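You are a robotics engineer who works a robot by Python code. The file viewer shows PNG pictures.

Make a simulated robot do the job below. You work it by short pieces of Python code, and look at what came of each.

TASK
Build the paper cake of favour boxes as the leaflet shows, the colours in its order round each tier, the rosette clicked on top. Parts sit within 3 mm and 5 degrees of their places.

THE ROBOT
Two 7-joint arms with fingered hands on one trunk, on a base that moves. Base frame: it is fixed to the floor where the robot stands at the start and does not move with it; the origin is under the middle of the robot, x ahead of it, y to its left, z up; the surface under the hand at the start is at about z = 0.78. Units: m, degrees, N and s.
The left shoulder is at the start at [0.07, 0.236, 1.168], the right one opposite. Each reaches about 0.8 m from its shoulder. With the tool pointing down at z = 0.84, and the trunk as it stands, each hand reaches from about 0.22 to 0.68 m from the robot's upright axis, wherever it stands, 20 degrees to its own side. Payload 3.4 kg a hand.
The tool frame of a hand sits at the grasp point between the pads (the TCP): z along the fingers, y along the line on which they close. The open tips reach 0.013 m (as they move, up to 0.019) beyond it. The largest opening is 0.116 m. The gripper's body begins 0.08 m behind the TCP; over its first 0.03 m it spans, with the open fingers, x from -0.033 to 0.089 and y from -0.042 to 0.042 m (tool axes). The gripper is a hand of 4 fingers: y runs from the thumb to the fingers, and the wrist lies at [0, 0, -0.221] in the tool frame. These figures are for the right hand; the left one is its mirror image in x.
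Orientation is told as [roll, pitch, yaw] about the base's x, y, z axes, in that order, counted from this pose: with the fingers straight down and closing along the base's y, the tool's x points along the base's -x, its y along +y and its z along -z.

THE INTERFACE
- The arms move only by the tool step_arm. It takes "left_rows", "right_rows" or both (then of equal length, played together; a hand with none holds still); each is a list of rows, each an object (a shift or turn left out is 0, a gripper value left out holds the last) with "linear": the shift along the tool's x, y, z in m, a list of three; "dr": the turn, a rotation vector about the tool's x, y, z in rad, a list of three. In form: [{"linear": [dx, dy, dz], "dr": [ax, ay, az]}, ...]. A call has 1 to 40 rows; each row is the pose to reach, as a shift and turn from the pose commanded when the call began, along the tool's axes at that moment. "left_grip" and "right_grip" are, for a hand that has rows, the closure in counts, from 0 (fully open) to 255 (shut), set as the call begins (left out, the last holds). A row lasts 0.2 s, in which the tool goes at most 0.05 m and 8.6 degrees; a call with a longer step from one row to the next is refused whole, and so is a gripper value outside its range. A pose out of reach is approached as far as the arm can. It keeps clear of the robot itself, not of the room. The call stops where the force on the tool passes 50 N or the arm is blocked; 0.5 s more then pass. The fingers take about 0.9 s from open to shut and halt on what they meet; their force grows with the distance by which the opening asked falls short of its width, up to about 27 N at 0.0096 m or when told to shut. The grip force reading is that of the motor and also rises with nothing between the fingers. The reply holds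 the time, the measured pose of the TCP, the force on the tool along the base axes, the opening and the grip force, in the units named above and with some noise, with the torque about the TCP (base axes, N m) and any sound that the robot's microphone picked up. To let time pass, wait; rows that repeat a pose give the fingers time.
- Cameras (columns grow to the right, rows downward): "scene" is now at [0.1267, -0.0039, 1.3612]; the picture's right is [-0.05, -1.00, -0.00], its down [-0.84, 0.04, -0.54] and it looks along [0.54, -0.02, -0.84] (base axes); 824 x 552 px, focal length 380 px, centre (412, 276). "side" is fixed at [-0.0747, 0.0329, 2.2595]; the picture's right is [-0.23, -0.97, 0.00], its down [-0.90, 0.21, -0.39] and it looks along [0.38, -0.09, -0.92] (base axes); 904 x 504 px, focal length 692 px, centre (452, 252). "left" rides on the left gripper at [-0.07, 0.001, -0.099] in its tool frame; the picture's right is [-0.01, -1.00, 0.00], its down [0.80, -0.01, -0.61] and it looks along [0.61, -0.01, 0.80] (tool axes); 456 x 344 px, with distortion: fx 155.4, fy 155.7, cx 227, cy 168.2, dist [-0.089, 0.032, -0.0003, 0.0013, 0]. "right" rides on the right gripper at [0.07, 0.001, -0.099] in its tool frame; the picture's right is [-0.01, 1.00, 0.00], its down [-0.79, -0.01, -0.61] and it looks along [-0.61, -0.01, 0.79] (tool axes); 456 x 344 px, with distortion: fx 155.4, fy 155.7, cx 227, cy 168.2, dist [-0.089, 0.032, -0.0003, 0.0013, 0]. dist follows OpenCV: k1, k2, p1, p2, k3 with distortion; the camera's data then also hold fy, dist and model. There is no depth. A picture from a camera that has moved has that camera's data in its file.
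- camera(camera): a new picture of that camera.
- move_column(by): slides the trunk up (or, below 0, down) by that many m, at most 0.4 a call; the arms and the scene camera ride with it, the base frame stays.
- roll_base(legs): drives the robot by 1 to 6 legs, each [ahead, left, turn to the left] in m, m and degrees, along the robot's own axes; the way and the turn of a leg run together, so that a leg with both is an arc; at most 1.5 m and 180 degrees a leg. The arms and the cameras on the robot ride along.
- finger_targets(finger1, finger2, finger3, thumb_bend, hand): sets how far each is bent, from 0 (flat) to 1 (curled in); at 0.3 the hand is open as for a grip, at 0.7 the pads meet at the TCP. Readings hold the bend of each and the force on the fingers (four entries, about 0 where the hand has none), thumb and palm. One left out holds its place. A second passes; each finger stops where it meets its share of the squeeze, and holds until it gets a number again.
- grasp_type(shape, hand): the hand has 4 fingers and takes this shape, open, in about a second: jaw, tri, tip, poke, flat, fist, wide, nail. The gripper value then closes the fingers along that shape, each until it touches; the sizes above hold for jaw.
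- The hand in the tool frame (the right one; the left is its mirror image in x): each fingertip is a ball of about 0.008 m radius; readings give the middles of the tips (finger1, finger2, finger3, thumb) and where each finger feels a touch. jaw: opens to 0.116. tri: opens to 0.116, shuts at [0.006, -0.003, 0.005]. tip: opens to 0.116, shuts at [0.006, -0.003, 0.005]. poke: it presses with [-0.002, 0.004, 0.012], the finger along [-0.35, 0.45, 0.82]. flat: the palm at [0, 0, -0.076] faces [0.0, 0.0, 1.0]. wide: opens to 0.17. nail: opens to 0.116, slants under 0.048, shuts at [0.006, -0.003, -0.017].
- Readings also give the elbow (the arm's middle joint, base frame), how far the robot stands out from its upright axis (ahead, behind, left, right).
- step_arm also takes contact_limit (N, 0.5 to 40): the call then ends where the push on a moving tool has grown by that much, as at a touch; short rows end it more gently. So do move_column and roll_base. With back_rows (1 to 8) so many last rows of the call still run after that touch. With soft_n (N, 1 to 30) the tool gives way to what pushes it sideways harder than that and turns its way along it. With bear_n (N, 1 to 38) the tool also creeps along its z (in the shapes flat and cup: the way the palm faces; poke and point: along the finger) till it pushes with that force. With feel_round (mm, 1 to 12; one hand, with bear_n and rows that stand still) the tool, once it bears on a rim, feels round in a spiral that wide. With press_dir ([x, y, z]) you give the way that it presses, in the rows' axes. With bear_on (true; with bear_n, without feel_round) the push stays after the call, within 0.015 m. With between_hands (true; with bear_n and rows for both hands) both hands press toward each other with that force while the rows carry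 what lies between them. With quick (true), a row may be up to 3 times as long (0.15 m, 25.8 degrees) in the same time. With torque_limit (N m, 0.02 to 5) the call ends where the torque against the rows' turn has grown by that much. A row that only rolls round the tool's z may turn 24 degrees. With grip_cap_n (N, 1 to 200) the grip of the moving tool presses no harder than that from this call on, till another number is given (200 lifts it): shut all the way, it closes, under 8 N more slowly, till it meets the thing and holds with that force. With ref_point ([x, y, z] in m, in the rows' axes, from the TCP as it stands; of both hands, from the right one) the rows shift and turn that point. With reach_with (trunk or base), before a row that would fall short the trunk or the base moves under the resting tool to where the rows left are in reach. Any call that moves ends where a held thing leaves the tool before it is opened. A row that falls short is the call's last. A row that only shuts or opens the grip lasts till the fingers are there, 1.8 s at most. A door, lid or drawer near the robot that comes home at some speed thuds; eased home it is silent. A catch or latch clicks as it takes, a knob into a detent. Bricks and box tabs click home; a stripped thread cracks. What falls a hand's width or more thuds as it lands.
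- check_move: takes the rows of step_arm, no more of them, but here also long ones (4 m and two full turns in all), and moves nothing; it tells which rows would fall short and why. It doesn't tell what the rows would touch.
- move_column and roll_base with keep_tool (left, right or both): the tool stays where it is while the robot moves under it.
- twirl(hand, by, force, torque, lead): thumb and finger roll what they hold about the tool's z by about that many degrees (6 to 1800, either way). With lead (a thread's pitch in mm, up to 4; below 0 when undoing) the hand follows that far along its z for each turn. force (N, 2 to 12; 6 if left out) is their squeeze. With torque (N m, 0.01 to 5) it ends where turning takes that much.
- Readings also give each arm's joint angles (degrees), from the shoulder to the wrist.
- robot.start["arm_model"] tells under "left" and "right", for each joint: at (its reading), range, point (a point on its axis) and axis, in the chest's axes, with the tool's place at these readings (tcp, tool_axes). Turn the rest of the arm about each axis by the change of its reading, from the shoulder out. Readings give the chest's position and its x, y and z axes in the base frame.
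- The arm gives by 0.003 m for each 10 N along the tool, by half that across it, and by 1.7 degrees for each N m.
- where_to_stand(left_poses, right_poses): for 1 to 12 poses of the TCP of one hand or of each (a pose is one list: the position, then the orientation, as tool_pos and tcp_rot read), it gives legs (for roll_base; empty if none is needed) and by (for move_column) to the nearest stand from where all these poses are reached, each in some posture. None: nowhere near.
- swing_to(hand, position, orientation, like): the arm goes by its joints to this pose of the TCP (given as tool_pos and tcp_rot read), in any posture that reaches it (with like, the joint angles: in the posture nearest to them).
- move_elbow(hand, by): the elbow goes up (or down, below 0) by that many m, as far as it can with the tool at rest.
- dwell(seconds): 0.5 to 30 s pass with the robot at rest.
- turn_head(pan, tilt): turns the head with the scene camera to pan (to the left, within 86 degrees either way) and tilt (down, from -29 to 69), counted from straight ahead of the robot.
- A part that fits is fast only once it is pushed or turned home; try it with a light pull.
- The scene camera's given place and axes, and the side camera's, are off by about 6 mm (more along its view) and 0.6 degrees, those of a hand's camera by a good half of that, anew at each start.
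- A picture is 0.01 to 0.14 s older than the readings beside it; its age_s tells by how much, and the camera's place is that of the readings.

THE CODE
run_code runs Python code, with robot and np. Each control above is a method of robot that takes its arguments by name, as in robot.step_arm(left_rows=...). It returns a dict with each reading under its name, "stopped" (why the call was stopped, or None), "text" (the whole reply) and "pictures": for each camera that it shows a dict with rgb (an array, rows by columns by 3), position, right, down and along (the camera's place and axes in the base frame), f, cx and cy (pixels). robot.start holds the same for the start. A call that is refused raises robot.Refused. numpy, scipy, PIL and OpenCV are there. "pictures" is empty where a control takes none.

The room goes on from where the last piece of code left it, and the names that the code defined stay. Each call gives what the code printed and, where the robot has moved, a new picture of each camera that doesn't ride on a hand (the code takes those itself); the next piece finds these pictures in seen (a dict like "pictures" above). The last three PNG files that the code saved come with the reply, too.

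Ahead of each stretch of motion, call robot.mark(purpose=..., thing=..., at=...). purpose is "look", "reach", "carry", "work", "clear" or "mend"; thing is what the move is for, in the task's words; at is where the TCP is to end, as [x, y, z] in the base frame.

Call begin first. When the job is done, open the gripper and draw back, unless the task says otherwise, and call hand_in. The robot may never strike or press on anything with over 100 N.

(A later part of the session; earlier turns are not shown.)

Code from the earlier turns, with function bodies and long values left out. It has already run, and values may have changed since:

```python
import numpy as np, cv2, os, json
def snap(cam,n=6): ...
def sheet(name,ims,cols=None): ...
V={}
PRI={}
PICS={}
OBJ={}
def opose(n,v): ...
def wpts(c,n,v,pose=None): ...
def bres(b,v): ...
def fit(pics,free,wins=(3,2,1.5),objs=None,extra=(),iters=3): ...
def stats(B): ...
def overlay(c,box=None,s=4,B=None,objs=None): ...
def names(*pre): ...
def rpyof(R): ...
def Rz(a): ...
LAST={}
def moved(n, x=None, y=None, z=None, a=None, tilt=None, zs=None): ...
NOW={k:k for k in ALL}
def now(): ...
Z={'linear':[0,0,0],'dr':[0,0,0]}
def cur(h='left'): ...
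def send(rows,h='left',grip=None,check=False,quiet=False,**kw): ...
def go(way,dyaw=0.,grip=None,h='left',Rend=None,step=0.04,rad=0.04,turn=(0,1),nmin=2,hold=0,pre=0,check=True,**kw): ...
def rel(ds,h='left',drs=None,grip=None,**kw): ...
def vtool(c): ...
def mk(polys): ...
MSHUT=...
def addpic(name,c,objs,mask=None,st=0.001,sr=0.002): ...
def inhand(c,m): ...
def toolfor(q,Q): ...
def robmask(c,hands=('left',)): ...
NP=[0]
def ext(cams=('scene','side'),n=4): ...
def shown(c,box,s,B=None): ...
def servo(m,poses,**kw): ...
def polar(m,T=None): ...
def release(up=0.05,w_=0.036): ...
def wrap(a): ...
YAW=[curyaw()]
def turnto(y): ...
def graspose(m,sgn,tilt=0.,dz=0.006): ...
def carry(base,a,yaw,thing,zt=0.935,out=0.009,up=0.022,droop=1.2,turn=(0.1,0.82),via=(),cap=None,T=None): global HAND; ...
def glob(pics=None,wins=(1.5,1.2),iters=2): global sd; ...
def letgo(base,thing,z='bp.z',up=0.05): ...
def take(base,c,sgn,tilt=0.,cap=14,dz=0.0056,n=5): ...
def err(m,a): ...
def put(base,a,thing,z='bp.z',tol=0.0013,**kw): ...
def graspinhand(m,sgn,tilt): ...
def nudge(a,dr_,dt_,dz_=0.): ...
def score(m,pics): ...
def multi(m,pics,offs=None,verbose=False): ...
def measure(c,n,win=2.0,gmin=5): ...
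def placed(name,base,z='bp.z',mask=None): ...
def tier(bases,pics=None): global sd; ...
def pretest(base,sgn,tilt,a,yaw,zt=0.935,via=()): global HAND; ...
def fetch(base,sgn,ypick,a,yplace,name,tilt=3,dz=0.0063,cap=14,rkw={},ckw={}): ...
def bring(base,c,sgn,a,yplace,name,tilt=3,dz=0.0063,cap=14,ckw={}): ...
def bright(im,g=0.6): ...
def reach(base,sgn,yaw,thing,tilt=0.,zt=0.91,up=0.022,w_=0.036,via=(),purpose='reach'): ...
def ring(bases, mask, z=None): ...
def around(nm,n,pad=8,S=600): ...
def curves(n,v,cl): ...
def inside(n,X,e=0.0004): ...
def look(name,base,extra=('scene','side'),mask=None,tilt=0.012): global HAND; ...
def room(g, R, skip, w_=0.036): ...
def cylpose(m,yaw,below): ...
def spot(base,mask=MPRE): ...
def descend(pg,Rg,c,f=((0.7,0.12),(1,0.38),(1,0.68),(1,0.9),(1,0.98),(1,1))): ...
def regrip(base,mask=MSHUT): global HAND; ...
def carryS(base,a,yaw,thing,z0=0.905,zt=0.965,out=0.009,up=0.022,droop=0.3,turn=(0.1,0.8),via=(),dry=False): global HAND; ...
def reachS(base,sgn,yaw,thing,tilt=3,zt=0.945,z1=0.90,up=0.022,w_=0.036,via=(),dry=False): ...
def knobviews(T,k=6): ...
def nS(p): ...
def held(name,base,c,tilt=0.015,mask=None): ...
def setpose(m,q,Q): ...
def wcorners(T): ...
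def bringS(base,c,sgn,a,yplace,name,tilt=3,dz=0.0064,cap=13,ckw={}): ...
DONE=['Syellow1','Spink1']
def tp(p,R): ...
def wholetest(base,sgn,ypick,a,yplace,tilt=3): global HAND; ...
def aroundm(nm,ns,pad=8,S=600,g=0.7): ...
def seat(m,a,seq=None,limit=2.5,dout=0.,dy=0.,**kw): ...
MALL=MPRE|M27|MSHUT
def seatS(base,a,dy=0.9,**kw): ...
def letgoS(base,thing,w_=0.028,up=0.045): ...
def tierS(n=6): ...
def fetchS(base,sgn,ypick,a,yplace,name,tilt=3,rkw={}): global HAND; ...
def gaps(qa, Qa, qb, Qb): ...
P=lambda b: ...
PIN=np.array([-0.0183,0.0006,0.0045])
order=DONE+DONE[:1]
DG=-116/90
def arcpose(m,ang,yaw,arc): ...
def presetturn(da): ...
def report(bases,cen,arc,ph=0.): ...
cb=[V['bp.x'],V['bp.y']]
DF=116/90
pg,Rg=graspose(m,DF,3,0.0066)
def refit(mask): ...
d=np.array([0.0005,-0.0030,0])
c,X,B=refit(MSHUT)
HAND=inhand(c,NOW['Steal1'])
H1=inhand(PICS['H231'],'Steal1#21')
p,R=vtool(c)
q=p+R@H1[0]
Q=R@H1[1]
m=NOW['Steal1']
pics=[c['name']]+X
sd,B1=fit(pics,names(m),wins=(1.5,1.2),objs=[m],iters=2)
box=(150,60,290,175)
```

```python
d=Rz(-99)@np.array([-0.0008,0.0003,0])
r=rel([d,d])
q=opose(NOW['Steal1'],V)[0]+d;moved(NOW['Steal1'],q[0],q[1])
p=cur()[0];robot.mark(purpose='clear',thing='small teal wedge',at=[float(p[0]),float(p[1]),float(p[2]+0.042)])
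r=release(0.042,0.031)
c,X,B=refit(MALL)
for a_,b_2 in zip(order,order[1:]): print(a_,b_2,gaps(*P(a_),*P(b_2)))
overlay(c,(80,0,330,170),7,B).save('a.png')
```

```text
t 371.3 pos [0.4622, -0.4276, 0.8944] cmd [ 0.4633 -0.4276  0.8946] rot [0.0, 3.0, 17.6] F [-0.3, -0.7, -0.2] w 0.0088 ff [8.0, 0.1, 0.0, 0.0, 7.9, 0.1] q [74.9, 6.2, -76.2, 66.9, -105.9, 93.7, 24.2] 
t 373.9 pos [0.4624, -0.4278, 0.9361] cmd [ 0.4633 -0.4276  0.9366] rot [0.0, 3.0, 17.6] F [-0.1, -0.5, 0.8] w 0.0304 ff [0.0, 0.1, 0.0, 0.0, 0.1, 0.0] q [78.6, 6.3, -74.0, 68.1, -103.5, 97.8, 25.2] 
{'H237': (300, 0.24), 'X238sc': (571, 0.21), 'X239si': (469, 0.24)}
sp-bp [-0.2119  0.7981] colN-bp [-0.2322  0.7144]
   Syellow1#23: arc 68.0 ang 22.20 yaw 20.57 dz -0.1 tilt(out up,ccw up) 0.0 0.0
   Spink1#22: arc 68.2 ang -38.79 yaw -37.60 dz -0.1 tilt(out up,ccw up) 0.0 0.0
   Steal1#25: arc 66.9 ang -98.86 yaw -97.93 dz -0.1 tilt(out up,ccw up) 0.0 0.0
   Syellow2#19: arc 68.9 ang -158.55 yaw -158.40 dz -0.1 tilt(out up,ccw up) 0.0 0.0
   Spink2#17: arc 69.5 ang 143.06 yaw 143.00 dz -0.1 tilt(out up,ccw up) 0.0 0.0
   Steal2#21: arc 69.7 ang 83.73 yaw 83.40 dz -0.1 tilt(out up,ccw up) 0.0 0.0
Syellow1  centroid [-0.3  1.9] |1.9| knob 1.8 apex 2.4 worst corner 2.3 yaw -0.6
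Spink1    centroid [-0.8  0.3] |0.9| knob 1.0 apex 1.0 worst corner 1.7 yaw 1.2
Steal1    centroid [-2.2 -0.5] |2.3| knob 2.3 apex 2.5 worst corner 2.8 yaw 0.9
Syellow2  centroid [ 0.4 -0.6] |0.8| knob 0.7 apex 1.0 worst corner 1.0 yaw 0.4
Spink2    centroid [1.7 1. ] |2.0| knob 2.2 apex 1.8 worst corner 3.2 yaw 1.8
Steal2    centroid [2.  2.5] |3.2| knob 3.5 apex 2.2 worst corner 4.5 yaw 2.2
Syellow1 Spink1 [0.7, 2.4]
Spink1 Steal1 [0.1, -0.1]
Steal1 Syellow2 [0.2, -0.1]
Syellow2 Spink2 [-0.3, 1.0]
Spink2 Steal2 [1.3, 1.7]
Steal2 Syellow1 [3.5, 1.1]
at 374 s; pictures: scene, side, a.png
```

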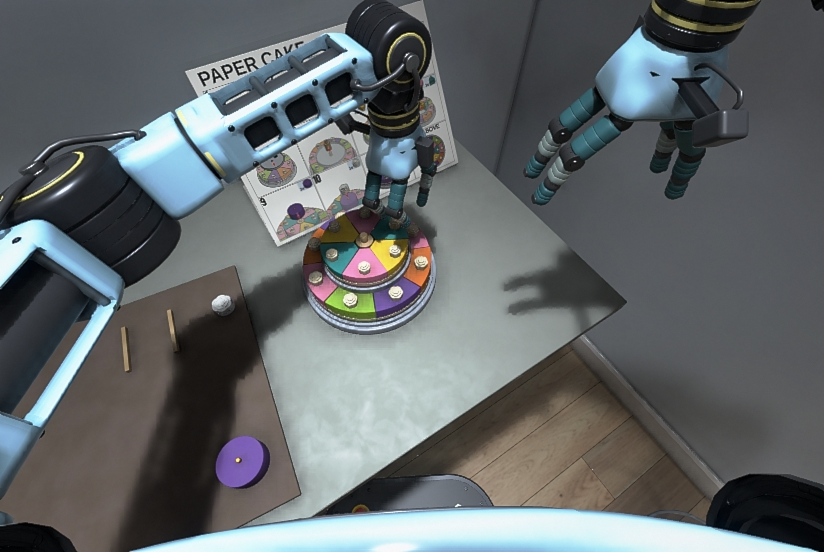

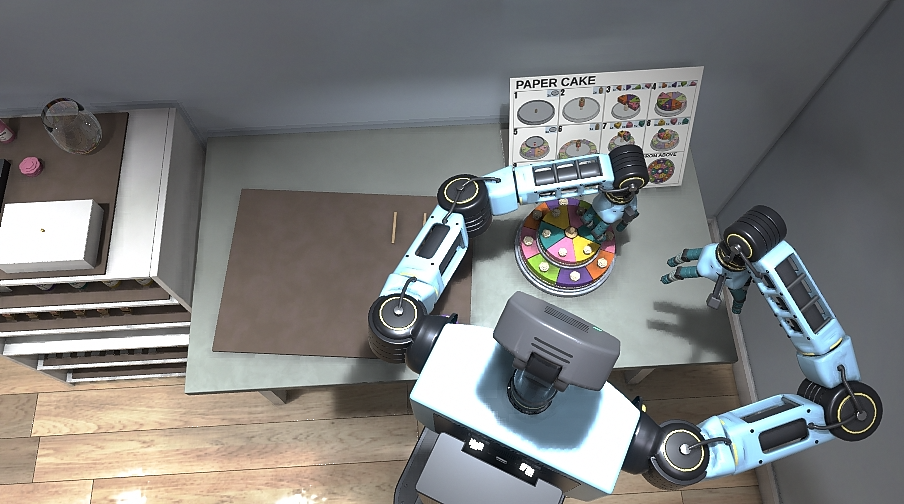

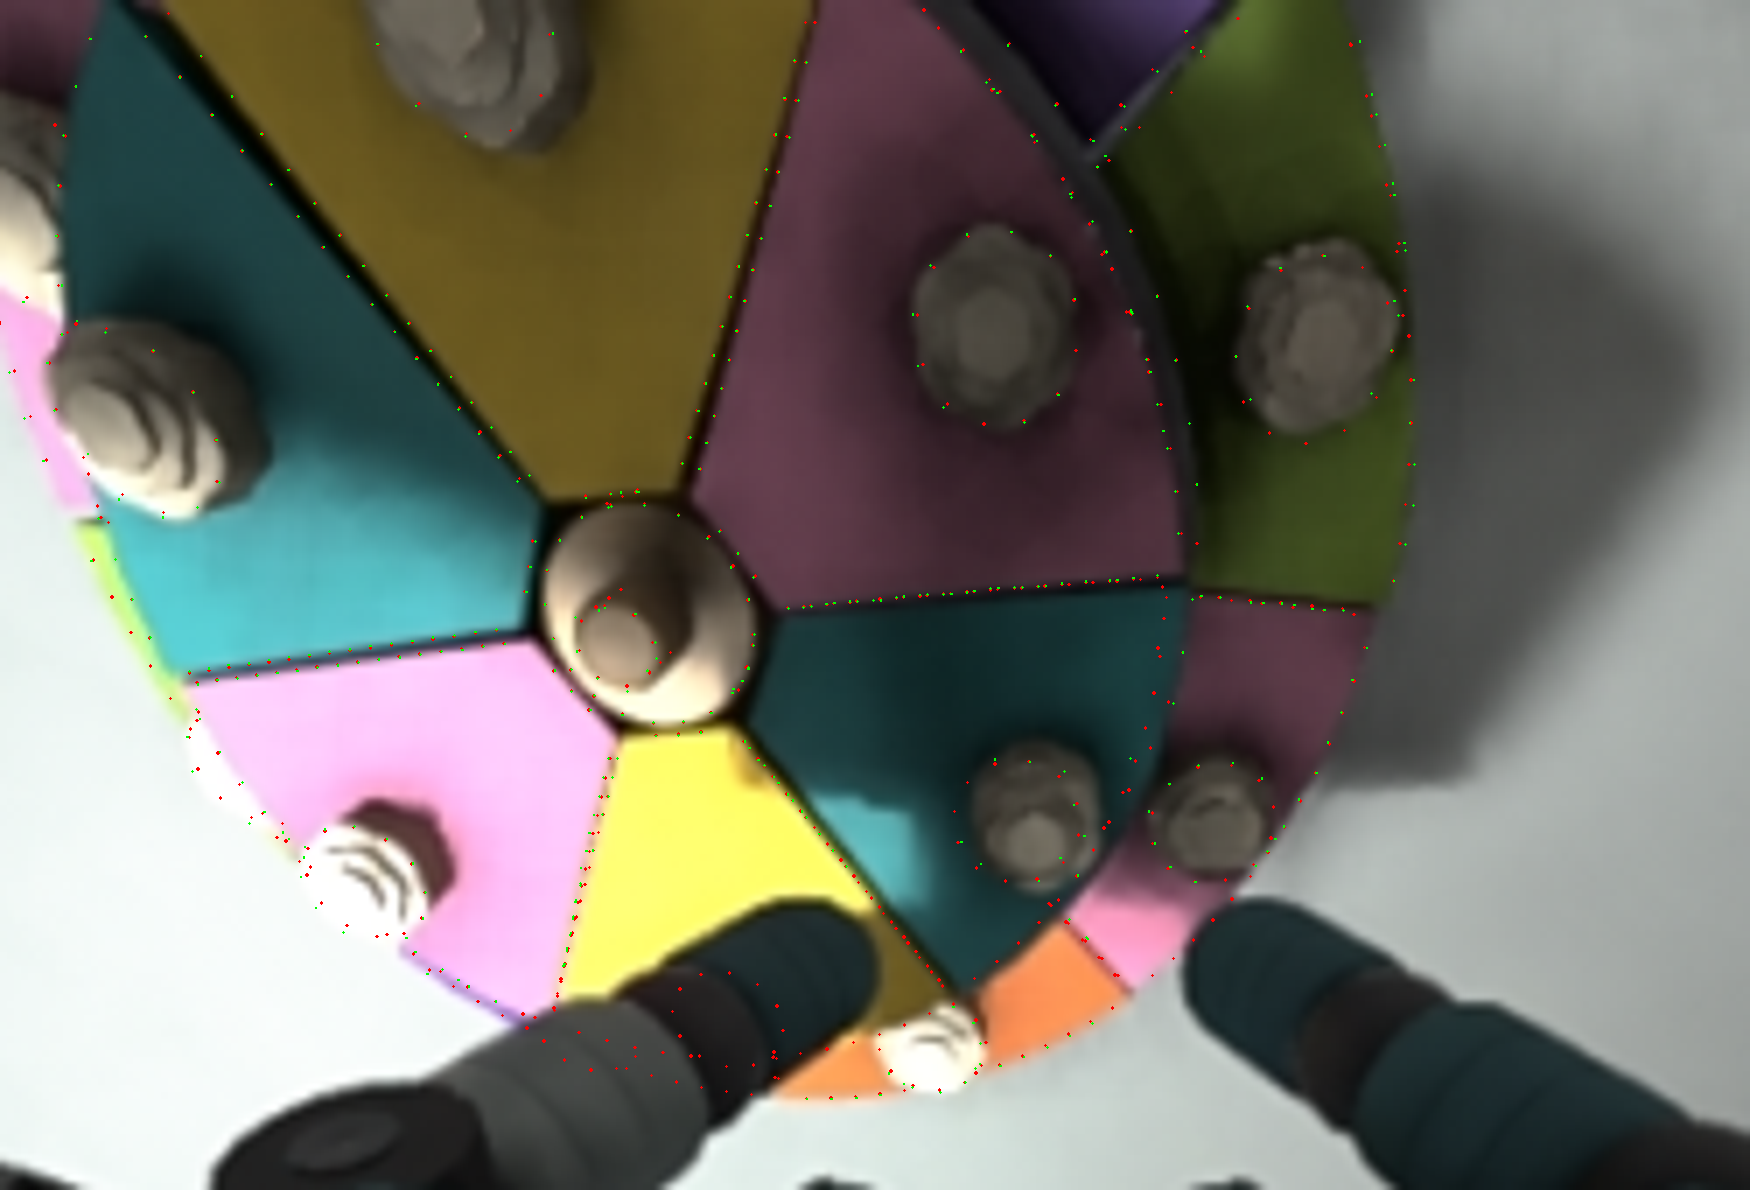

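```python
Xc,t_,w_,ci=wpts(c,NOW['Steal1'],V);q,Q=opose(NOW['Steal1'],V)
for k in np.unique(ci): print(k,(ci==k).sum(),((Xc[ci==k]-q)@Q).mean(0))
```

```text
0 16 [-0.018  -0.0209  0.0358]
1 16 [-0.018   0.0209  0.0358]
2 3 [-0.0403  0.      0.0358]
3 14 [0.0108 0.     0.0358]
4 6 [-0.018  -0.0209  0.    ]
5 6 [-0.018   0.0209  0.    ]
6 6 [0.011 0.    0.   ]
7 12 [0.     0.     0.0458]
at 374 s; pictures: none, as the robot has not moved
```

```python
def score(m,pics):
    s=0
    for p in pics:
        b=measure(PICS[p],m,1.5)
        if b:
            w=b['w']*np.exp(-0.5*(bres(b,V)/0.45)**2)
            if OBJ[m]['typ']=='S': w=w*np.where(np.isin(b['ci'],(0,1)),0.3,np.where(np.isin(b['ci'],(4,5,6)),0.1,1))
            s+=float(w.sum())
    return s
pics=[c['name']]+X;ms=[NOW[b] for b in DONE]
for m in ms: print(m,multi(m,pics,offs=[(0,0),(0.0012,0),(-0.0012,0),(0.0025,0),(0,0.001),(0,-0.001)],verbose=(m==NOW['Steal1']))[1])
sd,B=fit(pics,names(*ms,NOW['sp'],NOW['colN'],*pics),wins=(1.2,1.0),iters=2);print(stats(B))
print('sp-bp',(opose(NOW['sp'],V)[0][:2]-cb)*1000,'colN-bp',(opose(NOW['colN'],V)[0][:2]-cb)*1000)
for m in ms: print(polar(m))
report(DONE,cb,0.0684,0.2)
for a_,b_2 in zip(order,order[1:]): print(a_,b_2,gaps(*P(a_),*P(b_2)))
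bright(overlay(c,(80,0,330,170),7,B),0.7).save('a.png')
ns=ms+[NOW['sp']];sheet('b.png',[aroundm(X[0],ns,8,950),aroundm(X[1],ns,8,950)])
```

```text
Syellow1#23 [47, 47, 47, 47, 47, 47]
Spink1#22 [36, 36, 36, 36, 36, 36]
25.5 Steal1#25: arc 66.9 ang -98.87 yaw -97.96 dz -0.1 tilt(out up,ccw up) 0.0 0.0
25.4 Steal1#25: arc 67.0 ang -99.17 yaw -98.73 dz -0.1 tilt(out up,ccw up) 0.0 0.0
25.5 Steal1#25: arc 66.9 ang -98.87 yaw -97.96 dz -0.1 tilt(out up,ccw up) 0.0 0.0
21.5 Steal1#25: arc 68.8 ang -99.59 yaw -98.17 dz -0.1 tilt(out up,ccw up) 0.0 0.0
25.5 Steal1#25: arc 66.9 ang -98.86 yaw -97.96 dz -0.1 tilt(out up,ccw up) 0.0 0.0
24.0 Steal1#25: arc 67.1 ang -99.37 yaw -99.23 dz -0.1 tilt(out up,ccw up) 0.0 0.0
Steal1#25 [26, 25, 26, 22, 26, 24]
Syellow2#19 [57, 57, 57, 57, 57, 57]
Spink2#17 [70, 70, 71, 70, 71, 70]
Steal2#21 [66, 66, 66, 66, 66, 66]
{'H237': (310, 0.22), 'X238sc': (572, 0.2), 'X239si': (469, 0.24)}
sp-bp [-0.1789  0.7546] colN-bp [-0.1956  0.6597]
Syellow1#23: arc 68.0 ang 22.15 yaw 20.53 dz -0.1 tilt(out up,ccw up) 0.0 0.0
Spink1#22: arc 68.3 ang -38.87 yaw -37.70 dz -0.1 tilt(out up,ccw up) 0.0 0.0
Steal1#25: arc 66.9 ang -98.88 yaw -97.95 dz -0.1 tilt(out up,ccw up) 0.0 0.0
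Syellow2#19: arc 68.9 ang -158.58 yaw -158.44 dz -0.1 tilt(out up,ccw up) 0.0 0.0
Spink2#17: arc 69.4 ang 143.08 yaw 142.86 dz -0.1 tilt(out up,ccw up) 0.0 0.0
Steal2#21: arc 69.7 ang 83.64 yaw 83.39 dz -0.1 tilt(out up,ccw up) 0.0 0.0
Syellow1  centroid [-0.3  1.8] |1.8| knob 1.7 apex 2.3 worst corner 2.2 yaw -0.7
Spink1    centroid [-0.8  0.2] |0.8| knob 0.9 apex 1.0 worst corner 1.5 yaw 1.1
Steal1    centroid [-2.2 -0.5] |2.3| knob 2.2 apex 2.5 worst corner 2.7 yaw 0.8
Syellow2  centroid [ 0.4 -0.6] |0.7| knob 0.7 apex 1.0 worst corner 0.9 yaw 0.4
Spink2    centroid [1.6 1.1] |1.9| knob 2.1 apex 1.6 worst corner 3.0 yaw 1.7
Steal2    centroid [2.  2.3] |3.1| knob 3.3 apex 2.1 worst corner 4.4 yaw 2.2
Syellow1 Spink1 [0.7, 2.4]
Spink1 Steal1 [0.0, -0.1]
Steal1 Syellow2 [0.2, -0.1]
Syellow2 Spink2 [-0.3, 0.9]
Spink2 Steal2 [1.3, 1.8]
Steal2 Syellow1 [3.5, 1.0]
at 374 s; pictures: a.png, b.png
```

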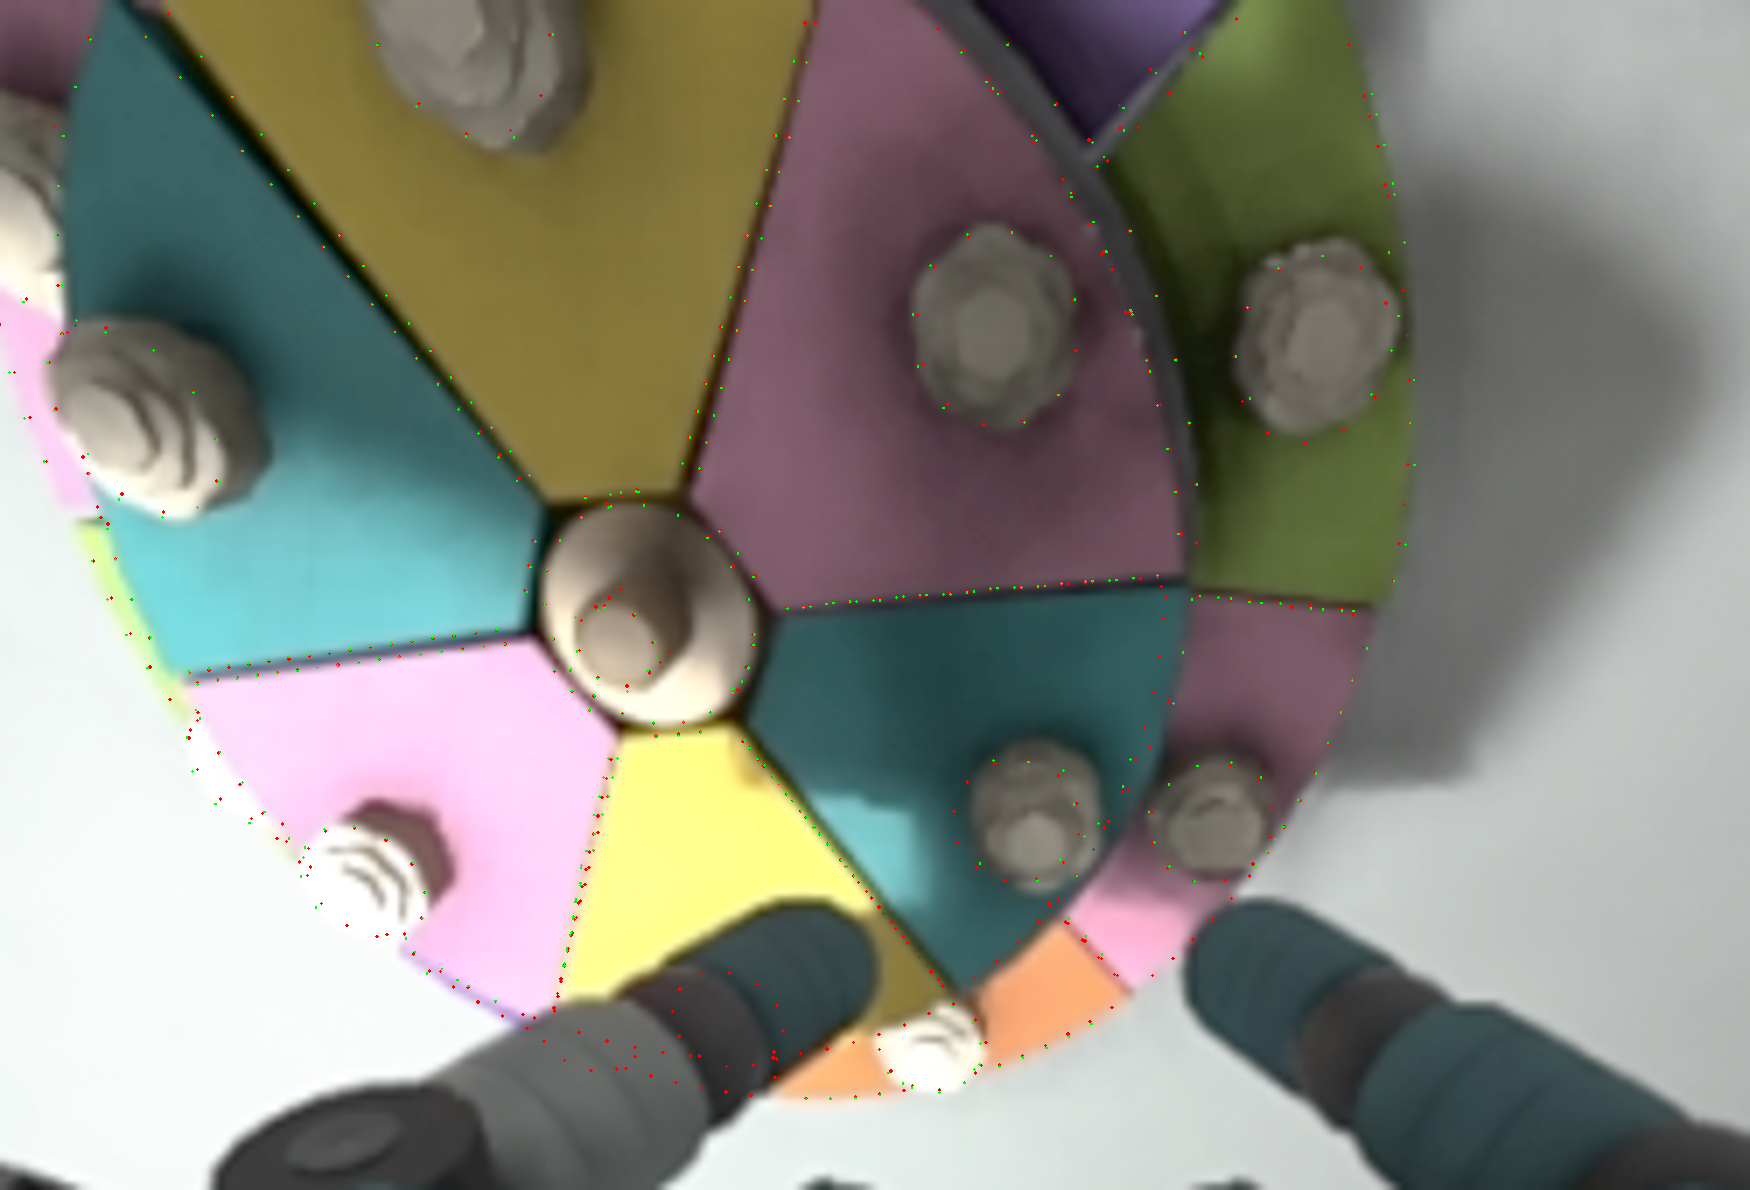

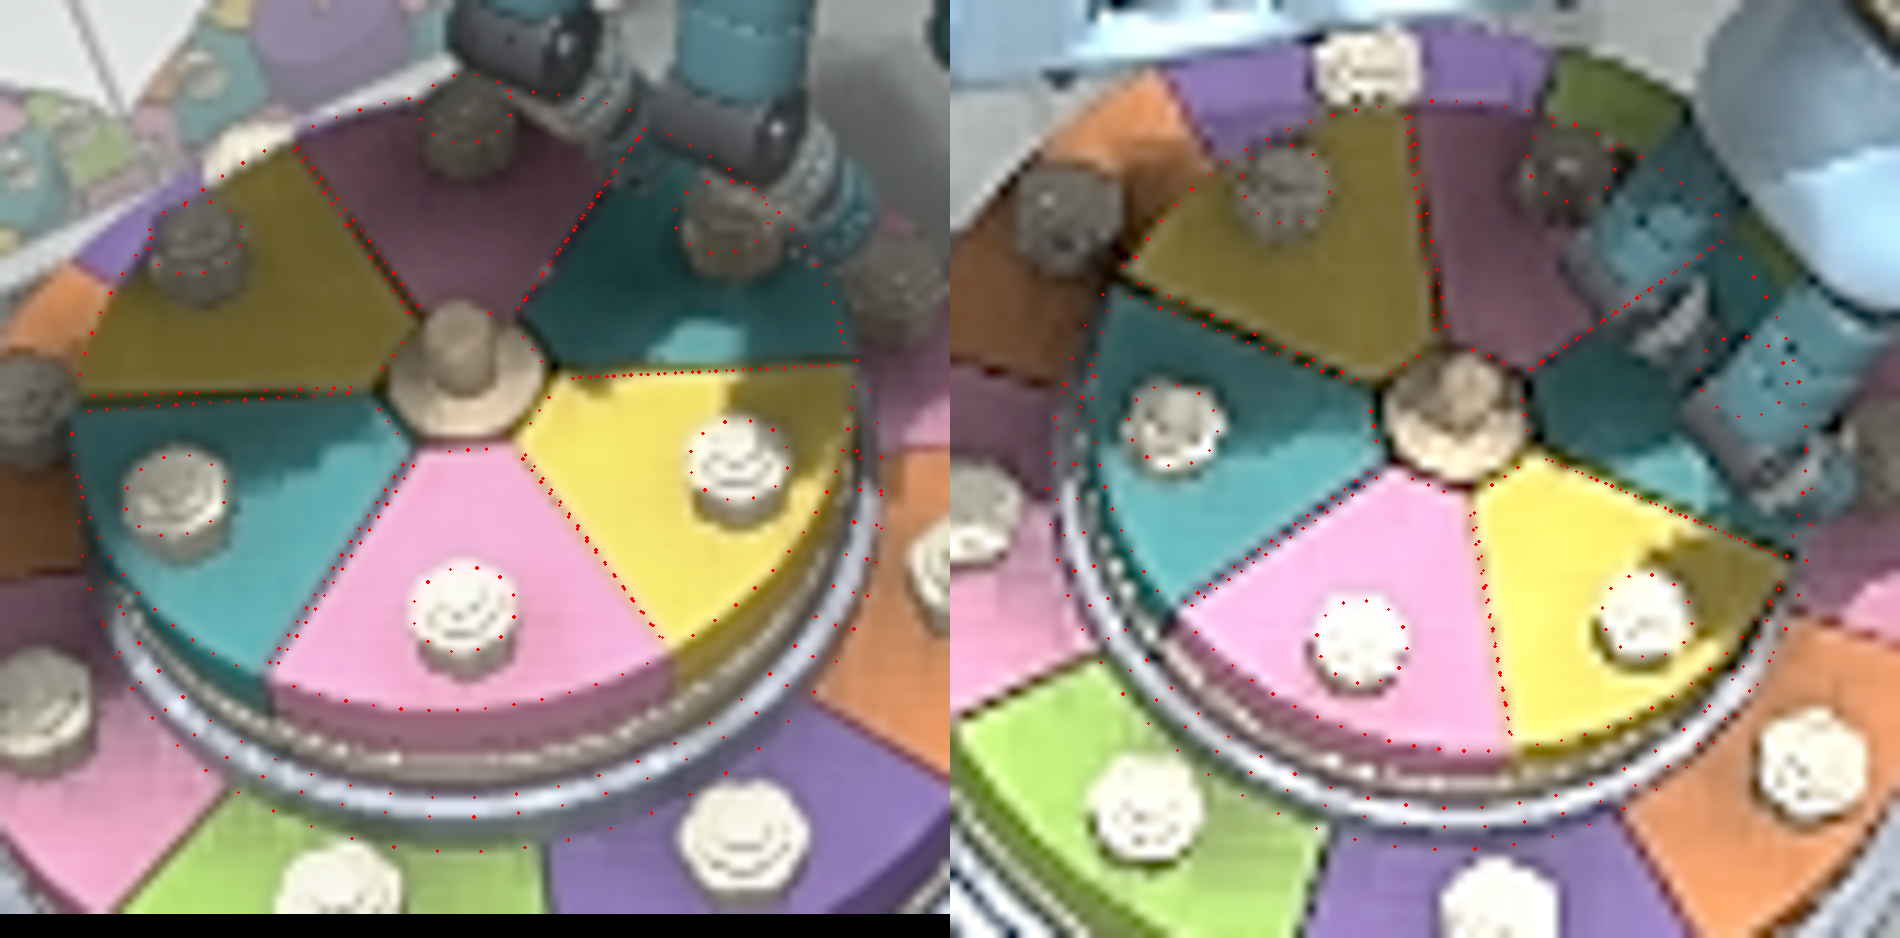

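```python
_measure0=measure;SKIP=set()
def measure(c,n,win=2.0,gmin=5):
    b=_measure0(c,n,win,gmin)
    if b and n.split('#')[0] in SKIP:
        k=~np.isin(b['ci'],(0,1,4,5))
        if not k.any(): return None
        b={kk:(v[k] if isinstance(v,np.ndarray) else v) for kk,v in b.items()}
    return b
m=NOW['Steal1'];SKIP.add('Steal1');q,Q=arcpose(m,-99.0,-99.0,0.0693);V[m+'.x'],V[m+'.y']=q[:2];V[m+'.a']=np.radians(-98.8);PRI[m+'.a']=(V[m+'.a'],0.008)
sd,B1=fit(pics,names(m),wins=(1.5,1.2),objs=[m],iters=2);print(polar(m),sd);report(['Steal1'],cb,0.0684,0.2)
for a_,b_2 in zip(order,order[1:]): print(a_,b_2,gaps(*P(a_),*P(b_2)))
bright(overlay(c,(160,60,290,165),12,B1,objs=[m]),0.5).save('a.png')
```

```text
Steal1#25: arc 69.6 ang -98.12 yaw -98.79 dz -0.1 tilt(out up,ccw up) 0.0 0.0 {'Steal1#25.x': np.float64(0.0004587582979244658), 'Steal1#25.y': np.float64(0.00012104651246602604), 'Steal1#25.a': np.float64(0.007112467340364971)}
Steal1    centroid [0.5 0.4] |0.6| knob 0.6 apex 0.6 worst corner 0.6 yaw 0.0
Syellow1 Spink1 [0.7, 2.4]
Spink1 Steal1 [1.1, 0.2]
Steal1 Syellow2 [1.9, 2.3]
Syellow2 Spink2 [-0.3, 0.9]
Spink2 Steal2 [1.3, 1.8]
Steal2 Syellow1 [3.5, 1.0]
at 374 s; pictures: a.png
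```

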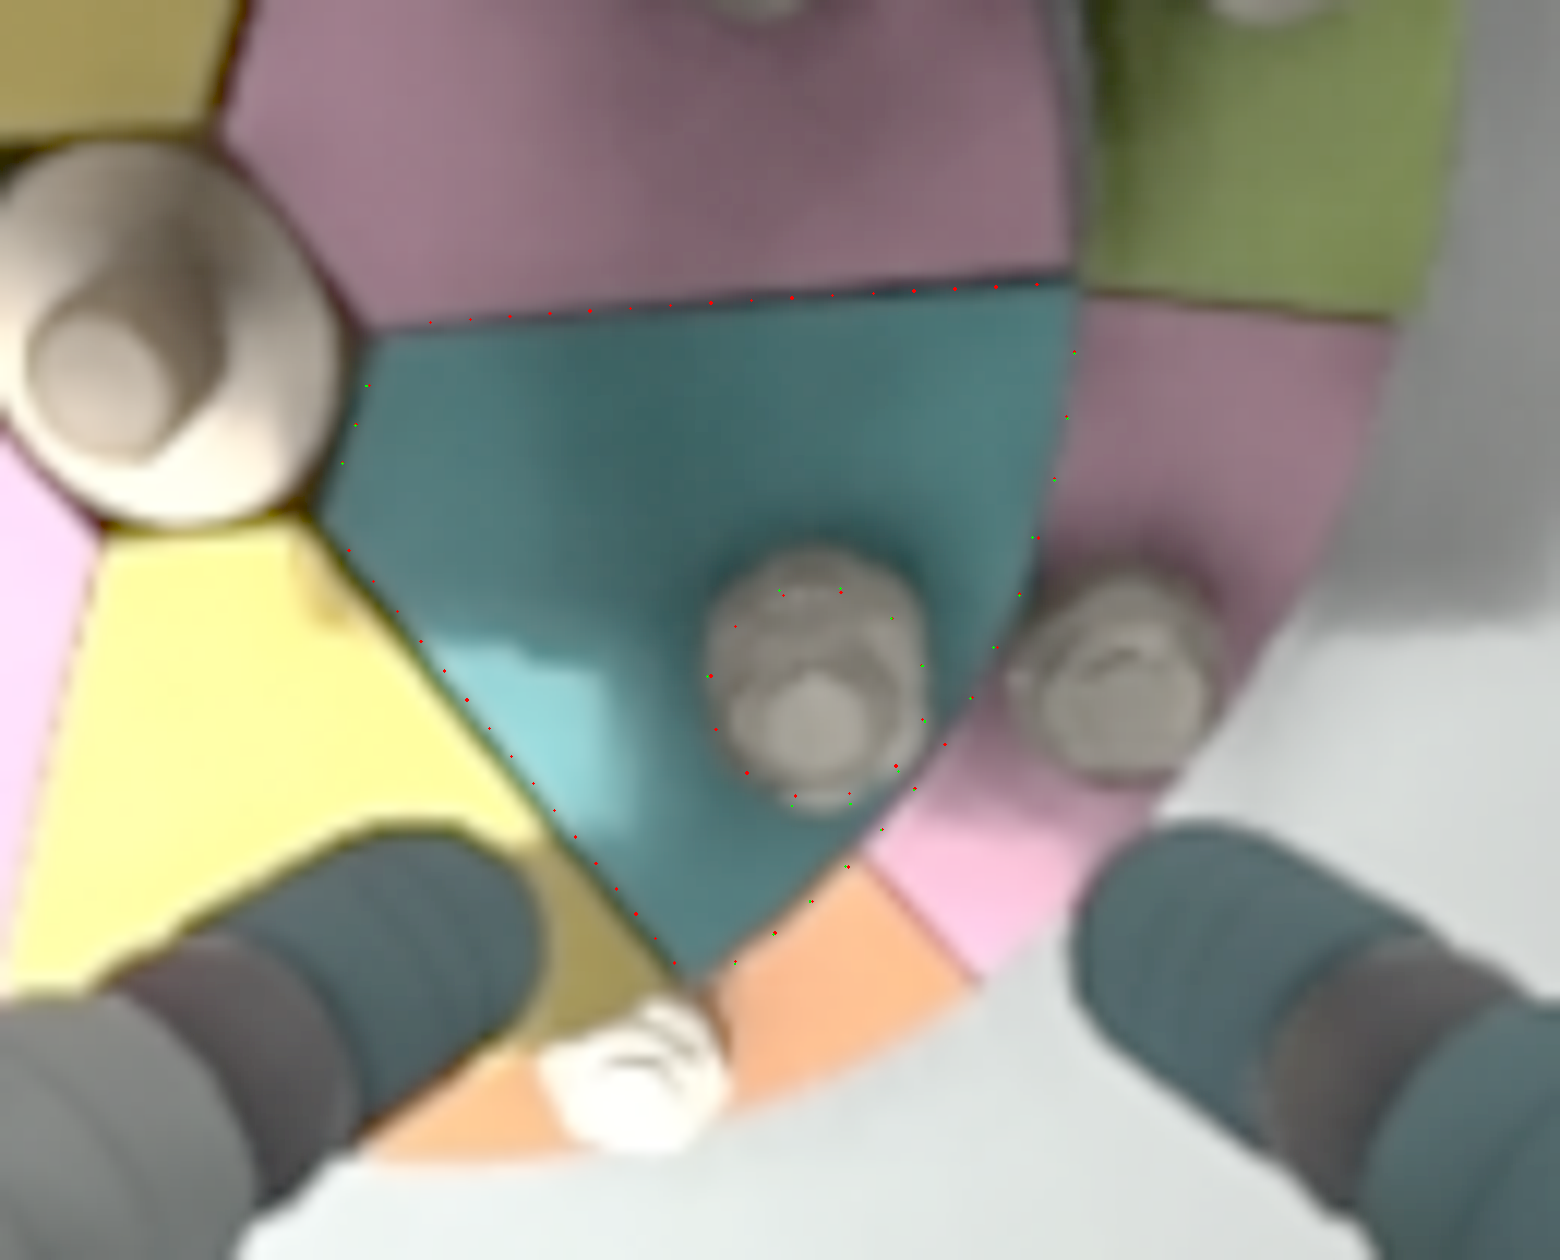

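```python
m=NOW['Steal2'];pg,Rg=graspose(m,DG,3,0.0069);print(room(pg+Rg@PIN,Rg,[m],0.031),pg,rpyof(Rg))
robot.mark(purpose='mend',thing='small teal wedge',at=[float(x) for x in pg])
y=float(rpyof(Rg)[2])
r=go([[pg[0],pg[1],0.936],pg+[0,0,0.02]],dyaw=turnto(y),Rend=Rg,rad=0.015,step=0.03,turn=(0,0.8));YAW[0]=y
m,c,B=spot('Steal2',MALL);print(polar(m));bright(overlay(c,(150,0,400,170),7,B),0.7).save('a.png')
```

```text
0.006 [ 0.4787 -0.3025  0.8946] [  0.       3.     -32.6076]
t 376.3 pos [0.479, -0.3027, 0.9157] cmd [ 0.4787 -0.3025  0.9146] rot [-0.2, 2.9, -32.8] F [0.3, 0.0, 0.9] w 0.0305 ff [0.1, 0.0, 0.1, 0.0, 0.0, 0.0] q [73.9, 32.2, -75.9, 100.0, -99.7, 98.2, -18.8] 
{'H240': (262, 0.23)} points on it 51 moved by [-0.1, -0.2, 1.7] tool-cmd [ 0.9448 -0.3449  0.5876]
Steal2#22: arc 69.5 ang 83.69 yaw 83.49 dz -0.1 tilt(out up,ccw up) 0.0 0.0
at 376 s; pictures: scene, side, a.png
```

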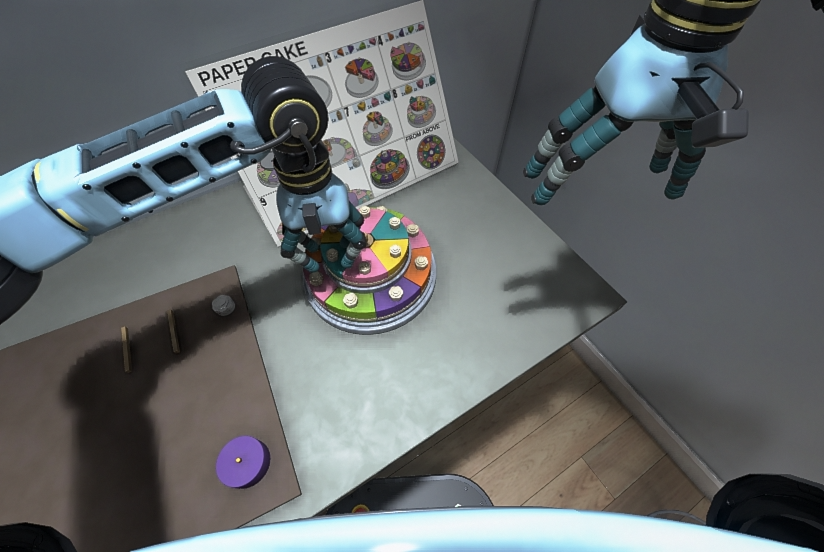

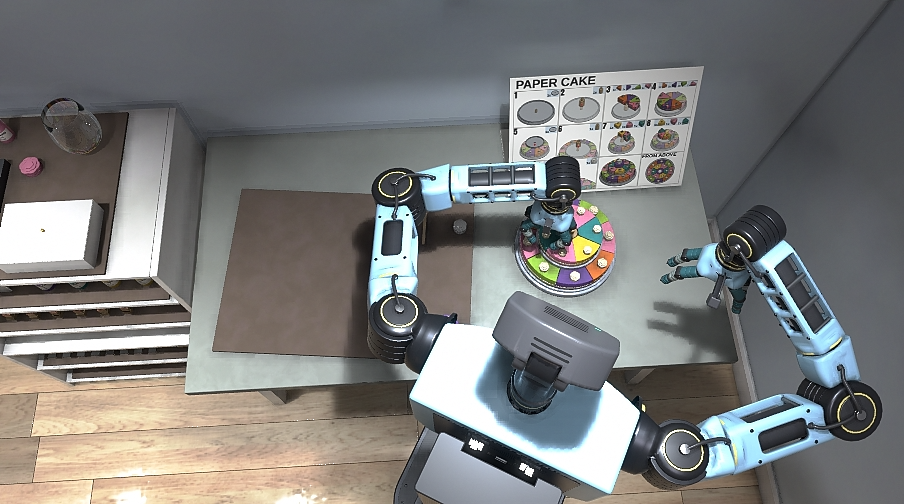

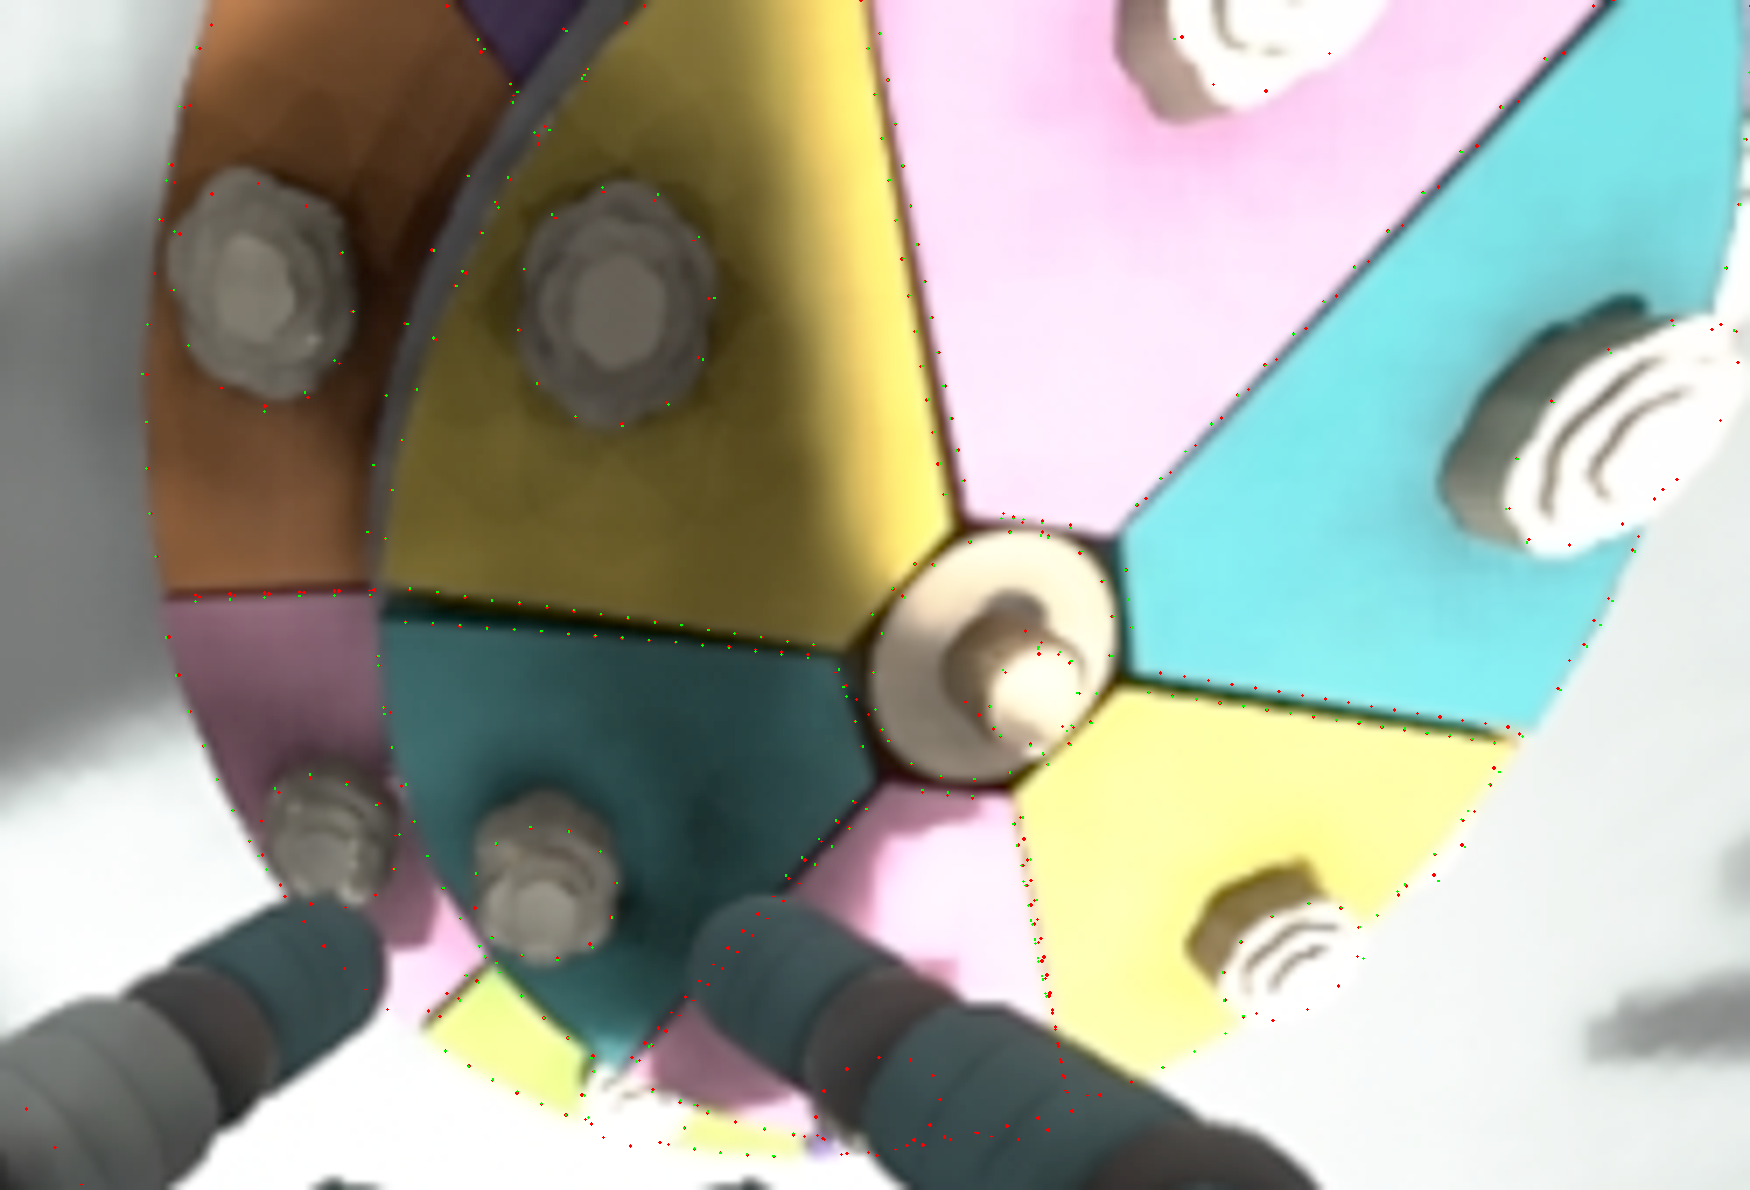

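```python
SKIP.clear()
pg,Rg=graspose(m,DG,3,0.0069)
r=descend(pg,Rg,c,f=((0.7,0.15),(1,0.45),(1,0.78),(1,0.95),(1,1)))
m,c,B=spot('Steal2',MALL);pg,Rg=graspose(m,DG,3,0.0066);d=Rg.T@(pg-vtool(c)[0]);print('left over (tool axes)',d*1000,polar(m))
if abs(d[0])<0.0008 and abs(d[2])<0.001:
    r=send([Z]*5,grip=255,grip_cap_n=9);print(LAST['touch'],LAST['left_finger_force'])
    c,X,B=refit(MSHUT);HAND=inhand(c,NOW['Steal2']);print(HAND[0],rpyof(HAND[1]))
bright(overlay(c,(150,0,400,170),7,B),0.7).save('a.png')
```

```text
t 377.7 pos [0.4782, -0.3035, 0.8932] cmd [ 0.4776 -0.3024  0.894 ] rot [0.4, 3.1, -32.4] F [0.7, -0.2, 0.2] w 0.0305 ff [0.0, 0.0, 0.1, 0.0, 0.6, 0.0] q [72.2, 31.9, -77.5, 99.4, -101.7, 96.3, -18.7] 
{'H241': (237, 0.37)} points on it 45 moved by [0.1, -0.0, 2.8] tool-cmd [ 0.8917 -0.1706  0.1498]
left over (tool axes) [-0.2026 -0.1597 -0.1486] Steal2#23: arc 69.5 ang 83.62 yaw 83.65 dz -0.1 tilt(out up,ccw up) 0.0 0.0
t 379.9 pos [0.4782, -0.3035, 0.893] cmd [ 0.4776 -0.3024  0.894 ] rot [0.3, 3.1, -32.4] F [0.1, -0.3, -0.5] w 0.008 ff [8.0, 0.0, 0.0, 0.0, 8.6, 0.0] q [72.2, 31.9, -77.5, 99.4, -101.7, 96.3, -18.7] 
[[-0.0188, 0.0095, 0.0043], None, None, [-0.0196, -0.0084, 0.0058]] 9.0
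{'H242': (240, 0.21), 'X243sc': (421, 0.2), 'X244si': (362, 0.24)}
sp-bp [-0.4475  0.905 ] colN-bp [0.0214 0.6135]
   Syellow1#24: arc 68.3 ang 20.36 yaw 18.93 dz -0.1 tilt(out up,ccw up) 0.0 0.0
   Spink1#23: arc 68.5 ang -39.85 yaw -39.08 dz -0.1 tilt(out up,ccw up) 0.0 0.0
   Steal1#26: arc 69.5 ang -98.66 yaw -98.86 dz -0.1 tilt(out up,ccw up) 0.0 0.0
   Syellow2#20: arc 68.6 ang -159.47 yaw -159.55 dz -0.1 tilt(out up,ccw up) 0.0 0.0
   Spink2#18: arc 68.9 ang 141.51 yaw 141.05 dz -0.1 tilt(out up,ccw up) 0.0 0.0
   Steal2#24: arc 69.4 ang 82.01 yaw 81.35 dz -0.1 tilt(out up,ccw up) 0.0 0.0
Syellow1  centroid [-0.2  0.6] |0.6| knob 0.3 apex 2.4 worst corner 1.9 yaw -2.3
Spink1    centroid [-0.9 -0.5] |1.0| knob 1.0 apex 0.9 worst corner 1.2 yaw -0.3
Steal1    centroid [ 0.3 -0.4] |0.5| knob 0.5 apex 0.5 worst corner 0.5 yaw -0.1
Syellow2  centroid [ 0.3 -1.5] |1.5| knob 1.7 apex 1.0 worst corner 1.8 yaw -0.7
Spink2    centroid [ 1.4 -0.1] |1.4| knob 1.4 apex 1.4 worst corner 1.5 yaw -0.1
Steal2    centroid [1.9 1.3] |2.3| knob 2.3 apex 2.2 worst corner 2.4 yaw 0.2
[-0.0218  0.0008  0.0496] [   2.8525    1.5499 -113.7155]
at 380 s; pictures: scene, side, a.png
```

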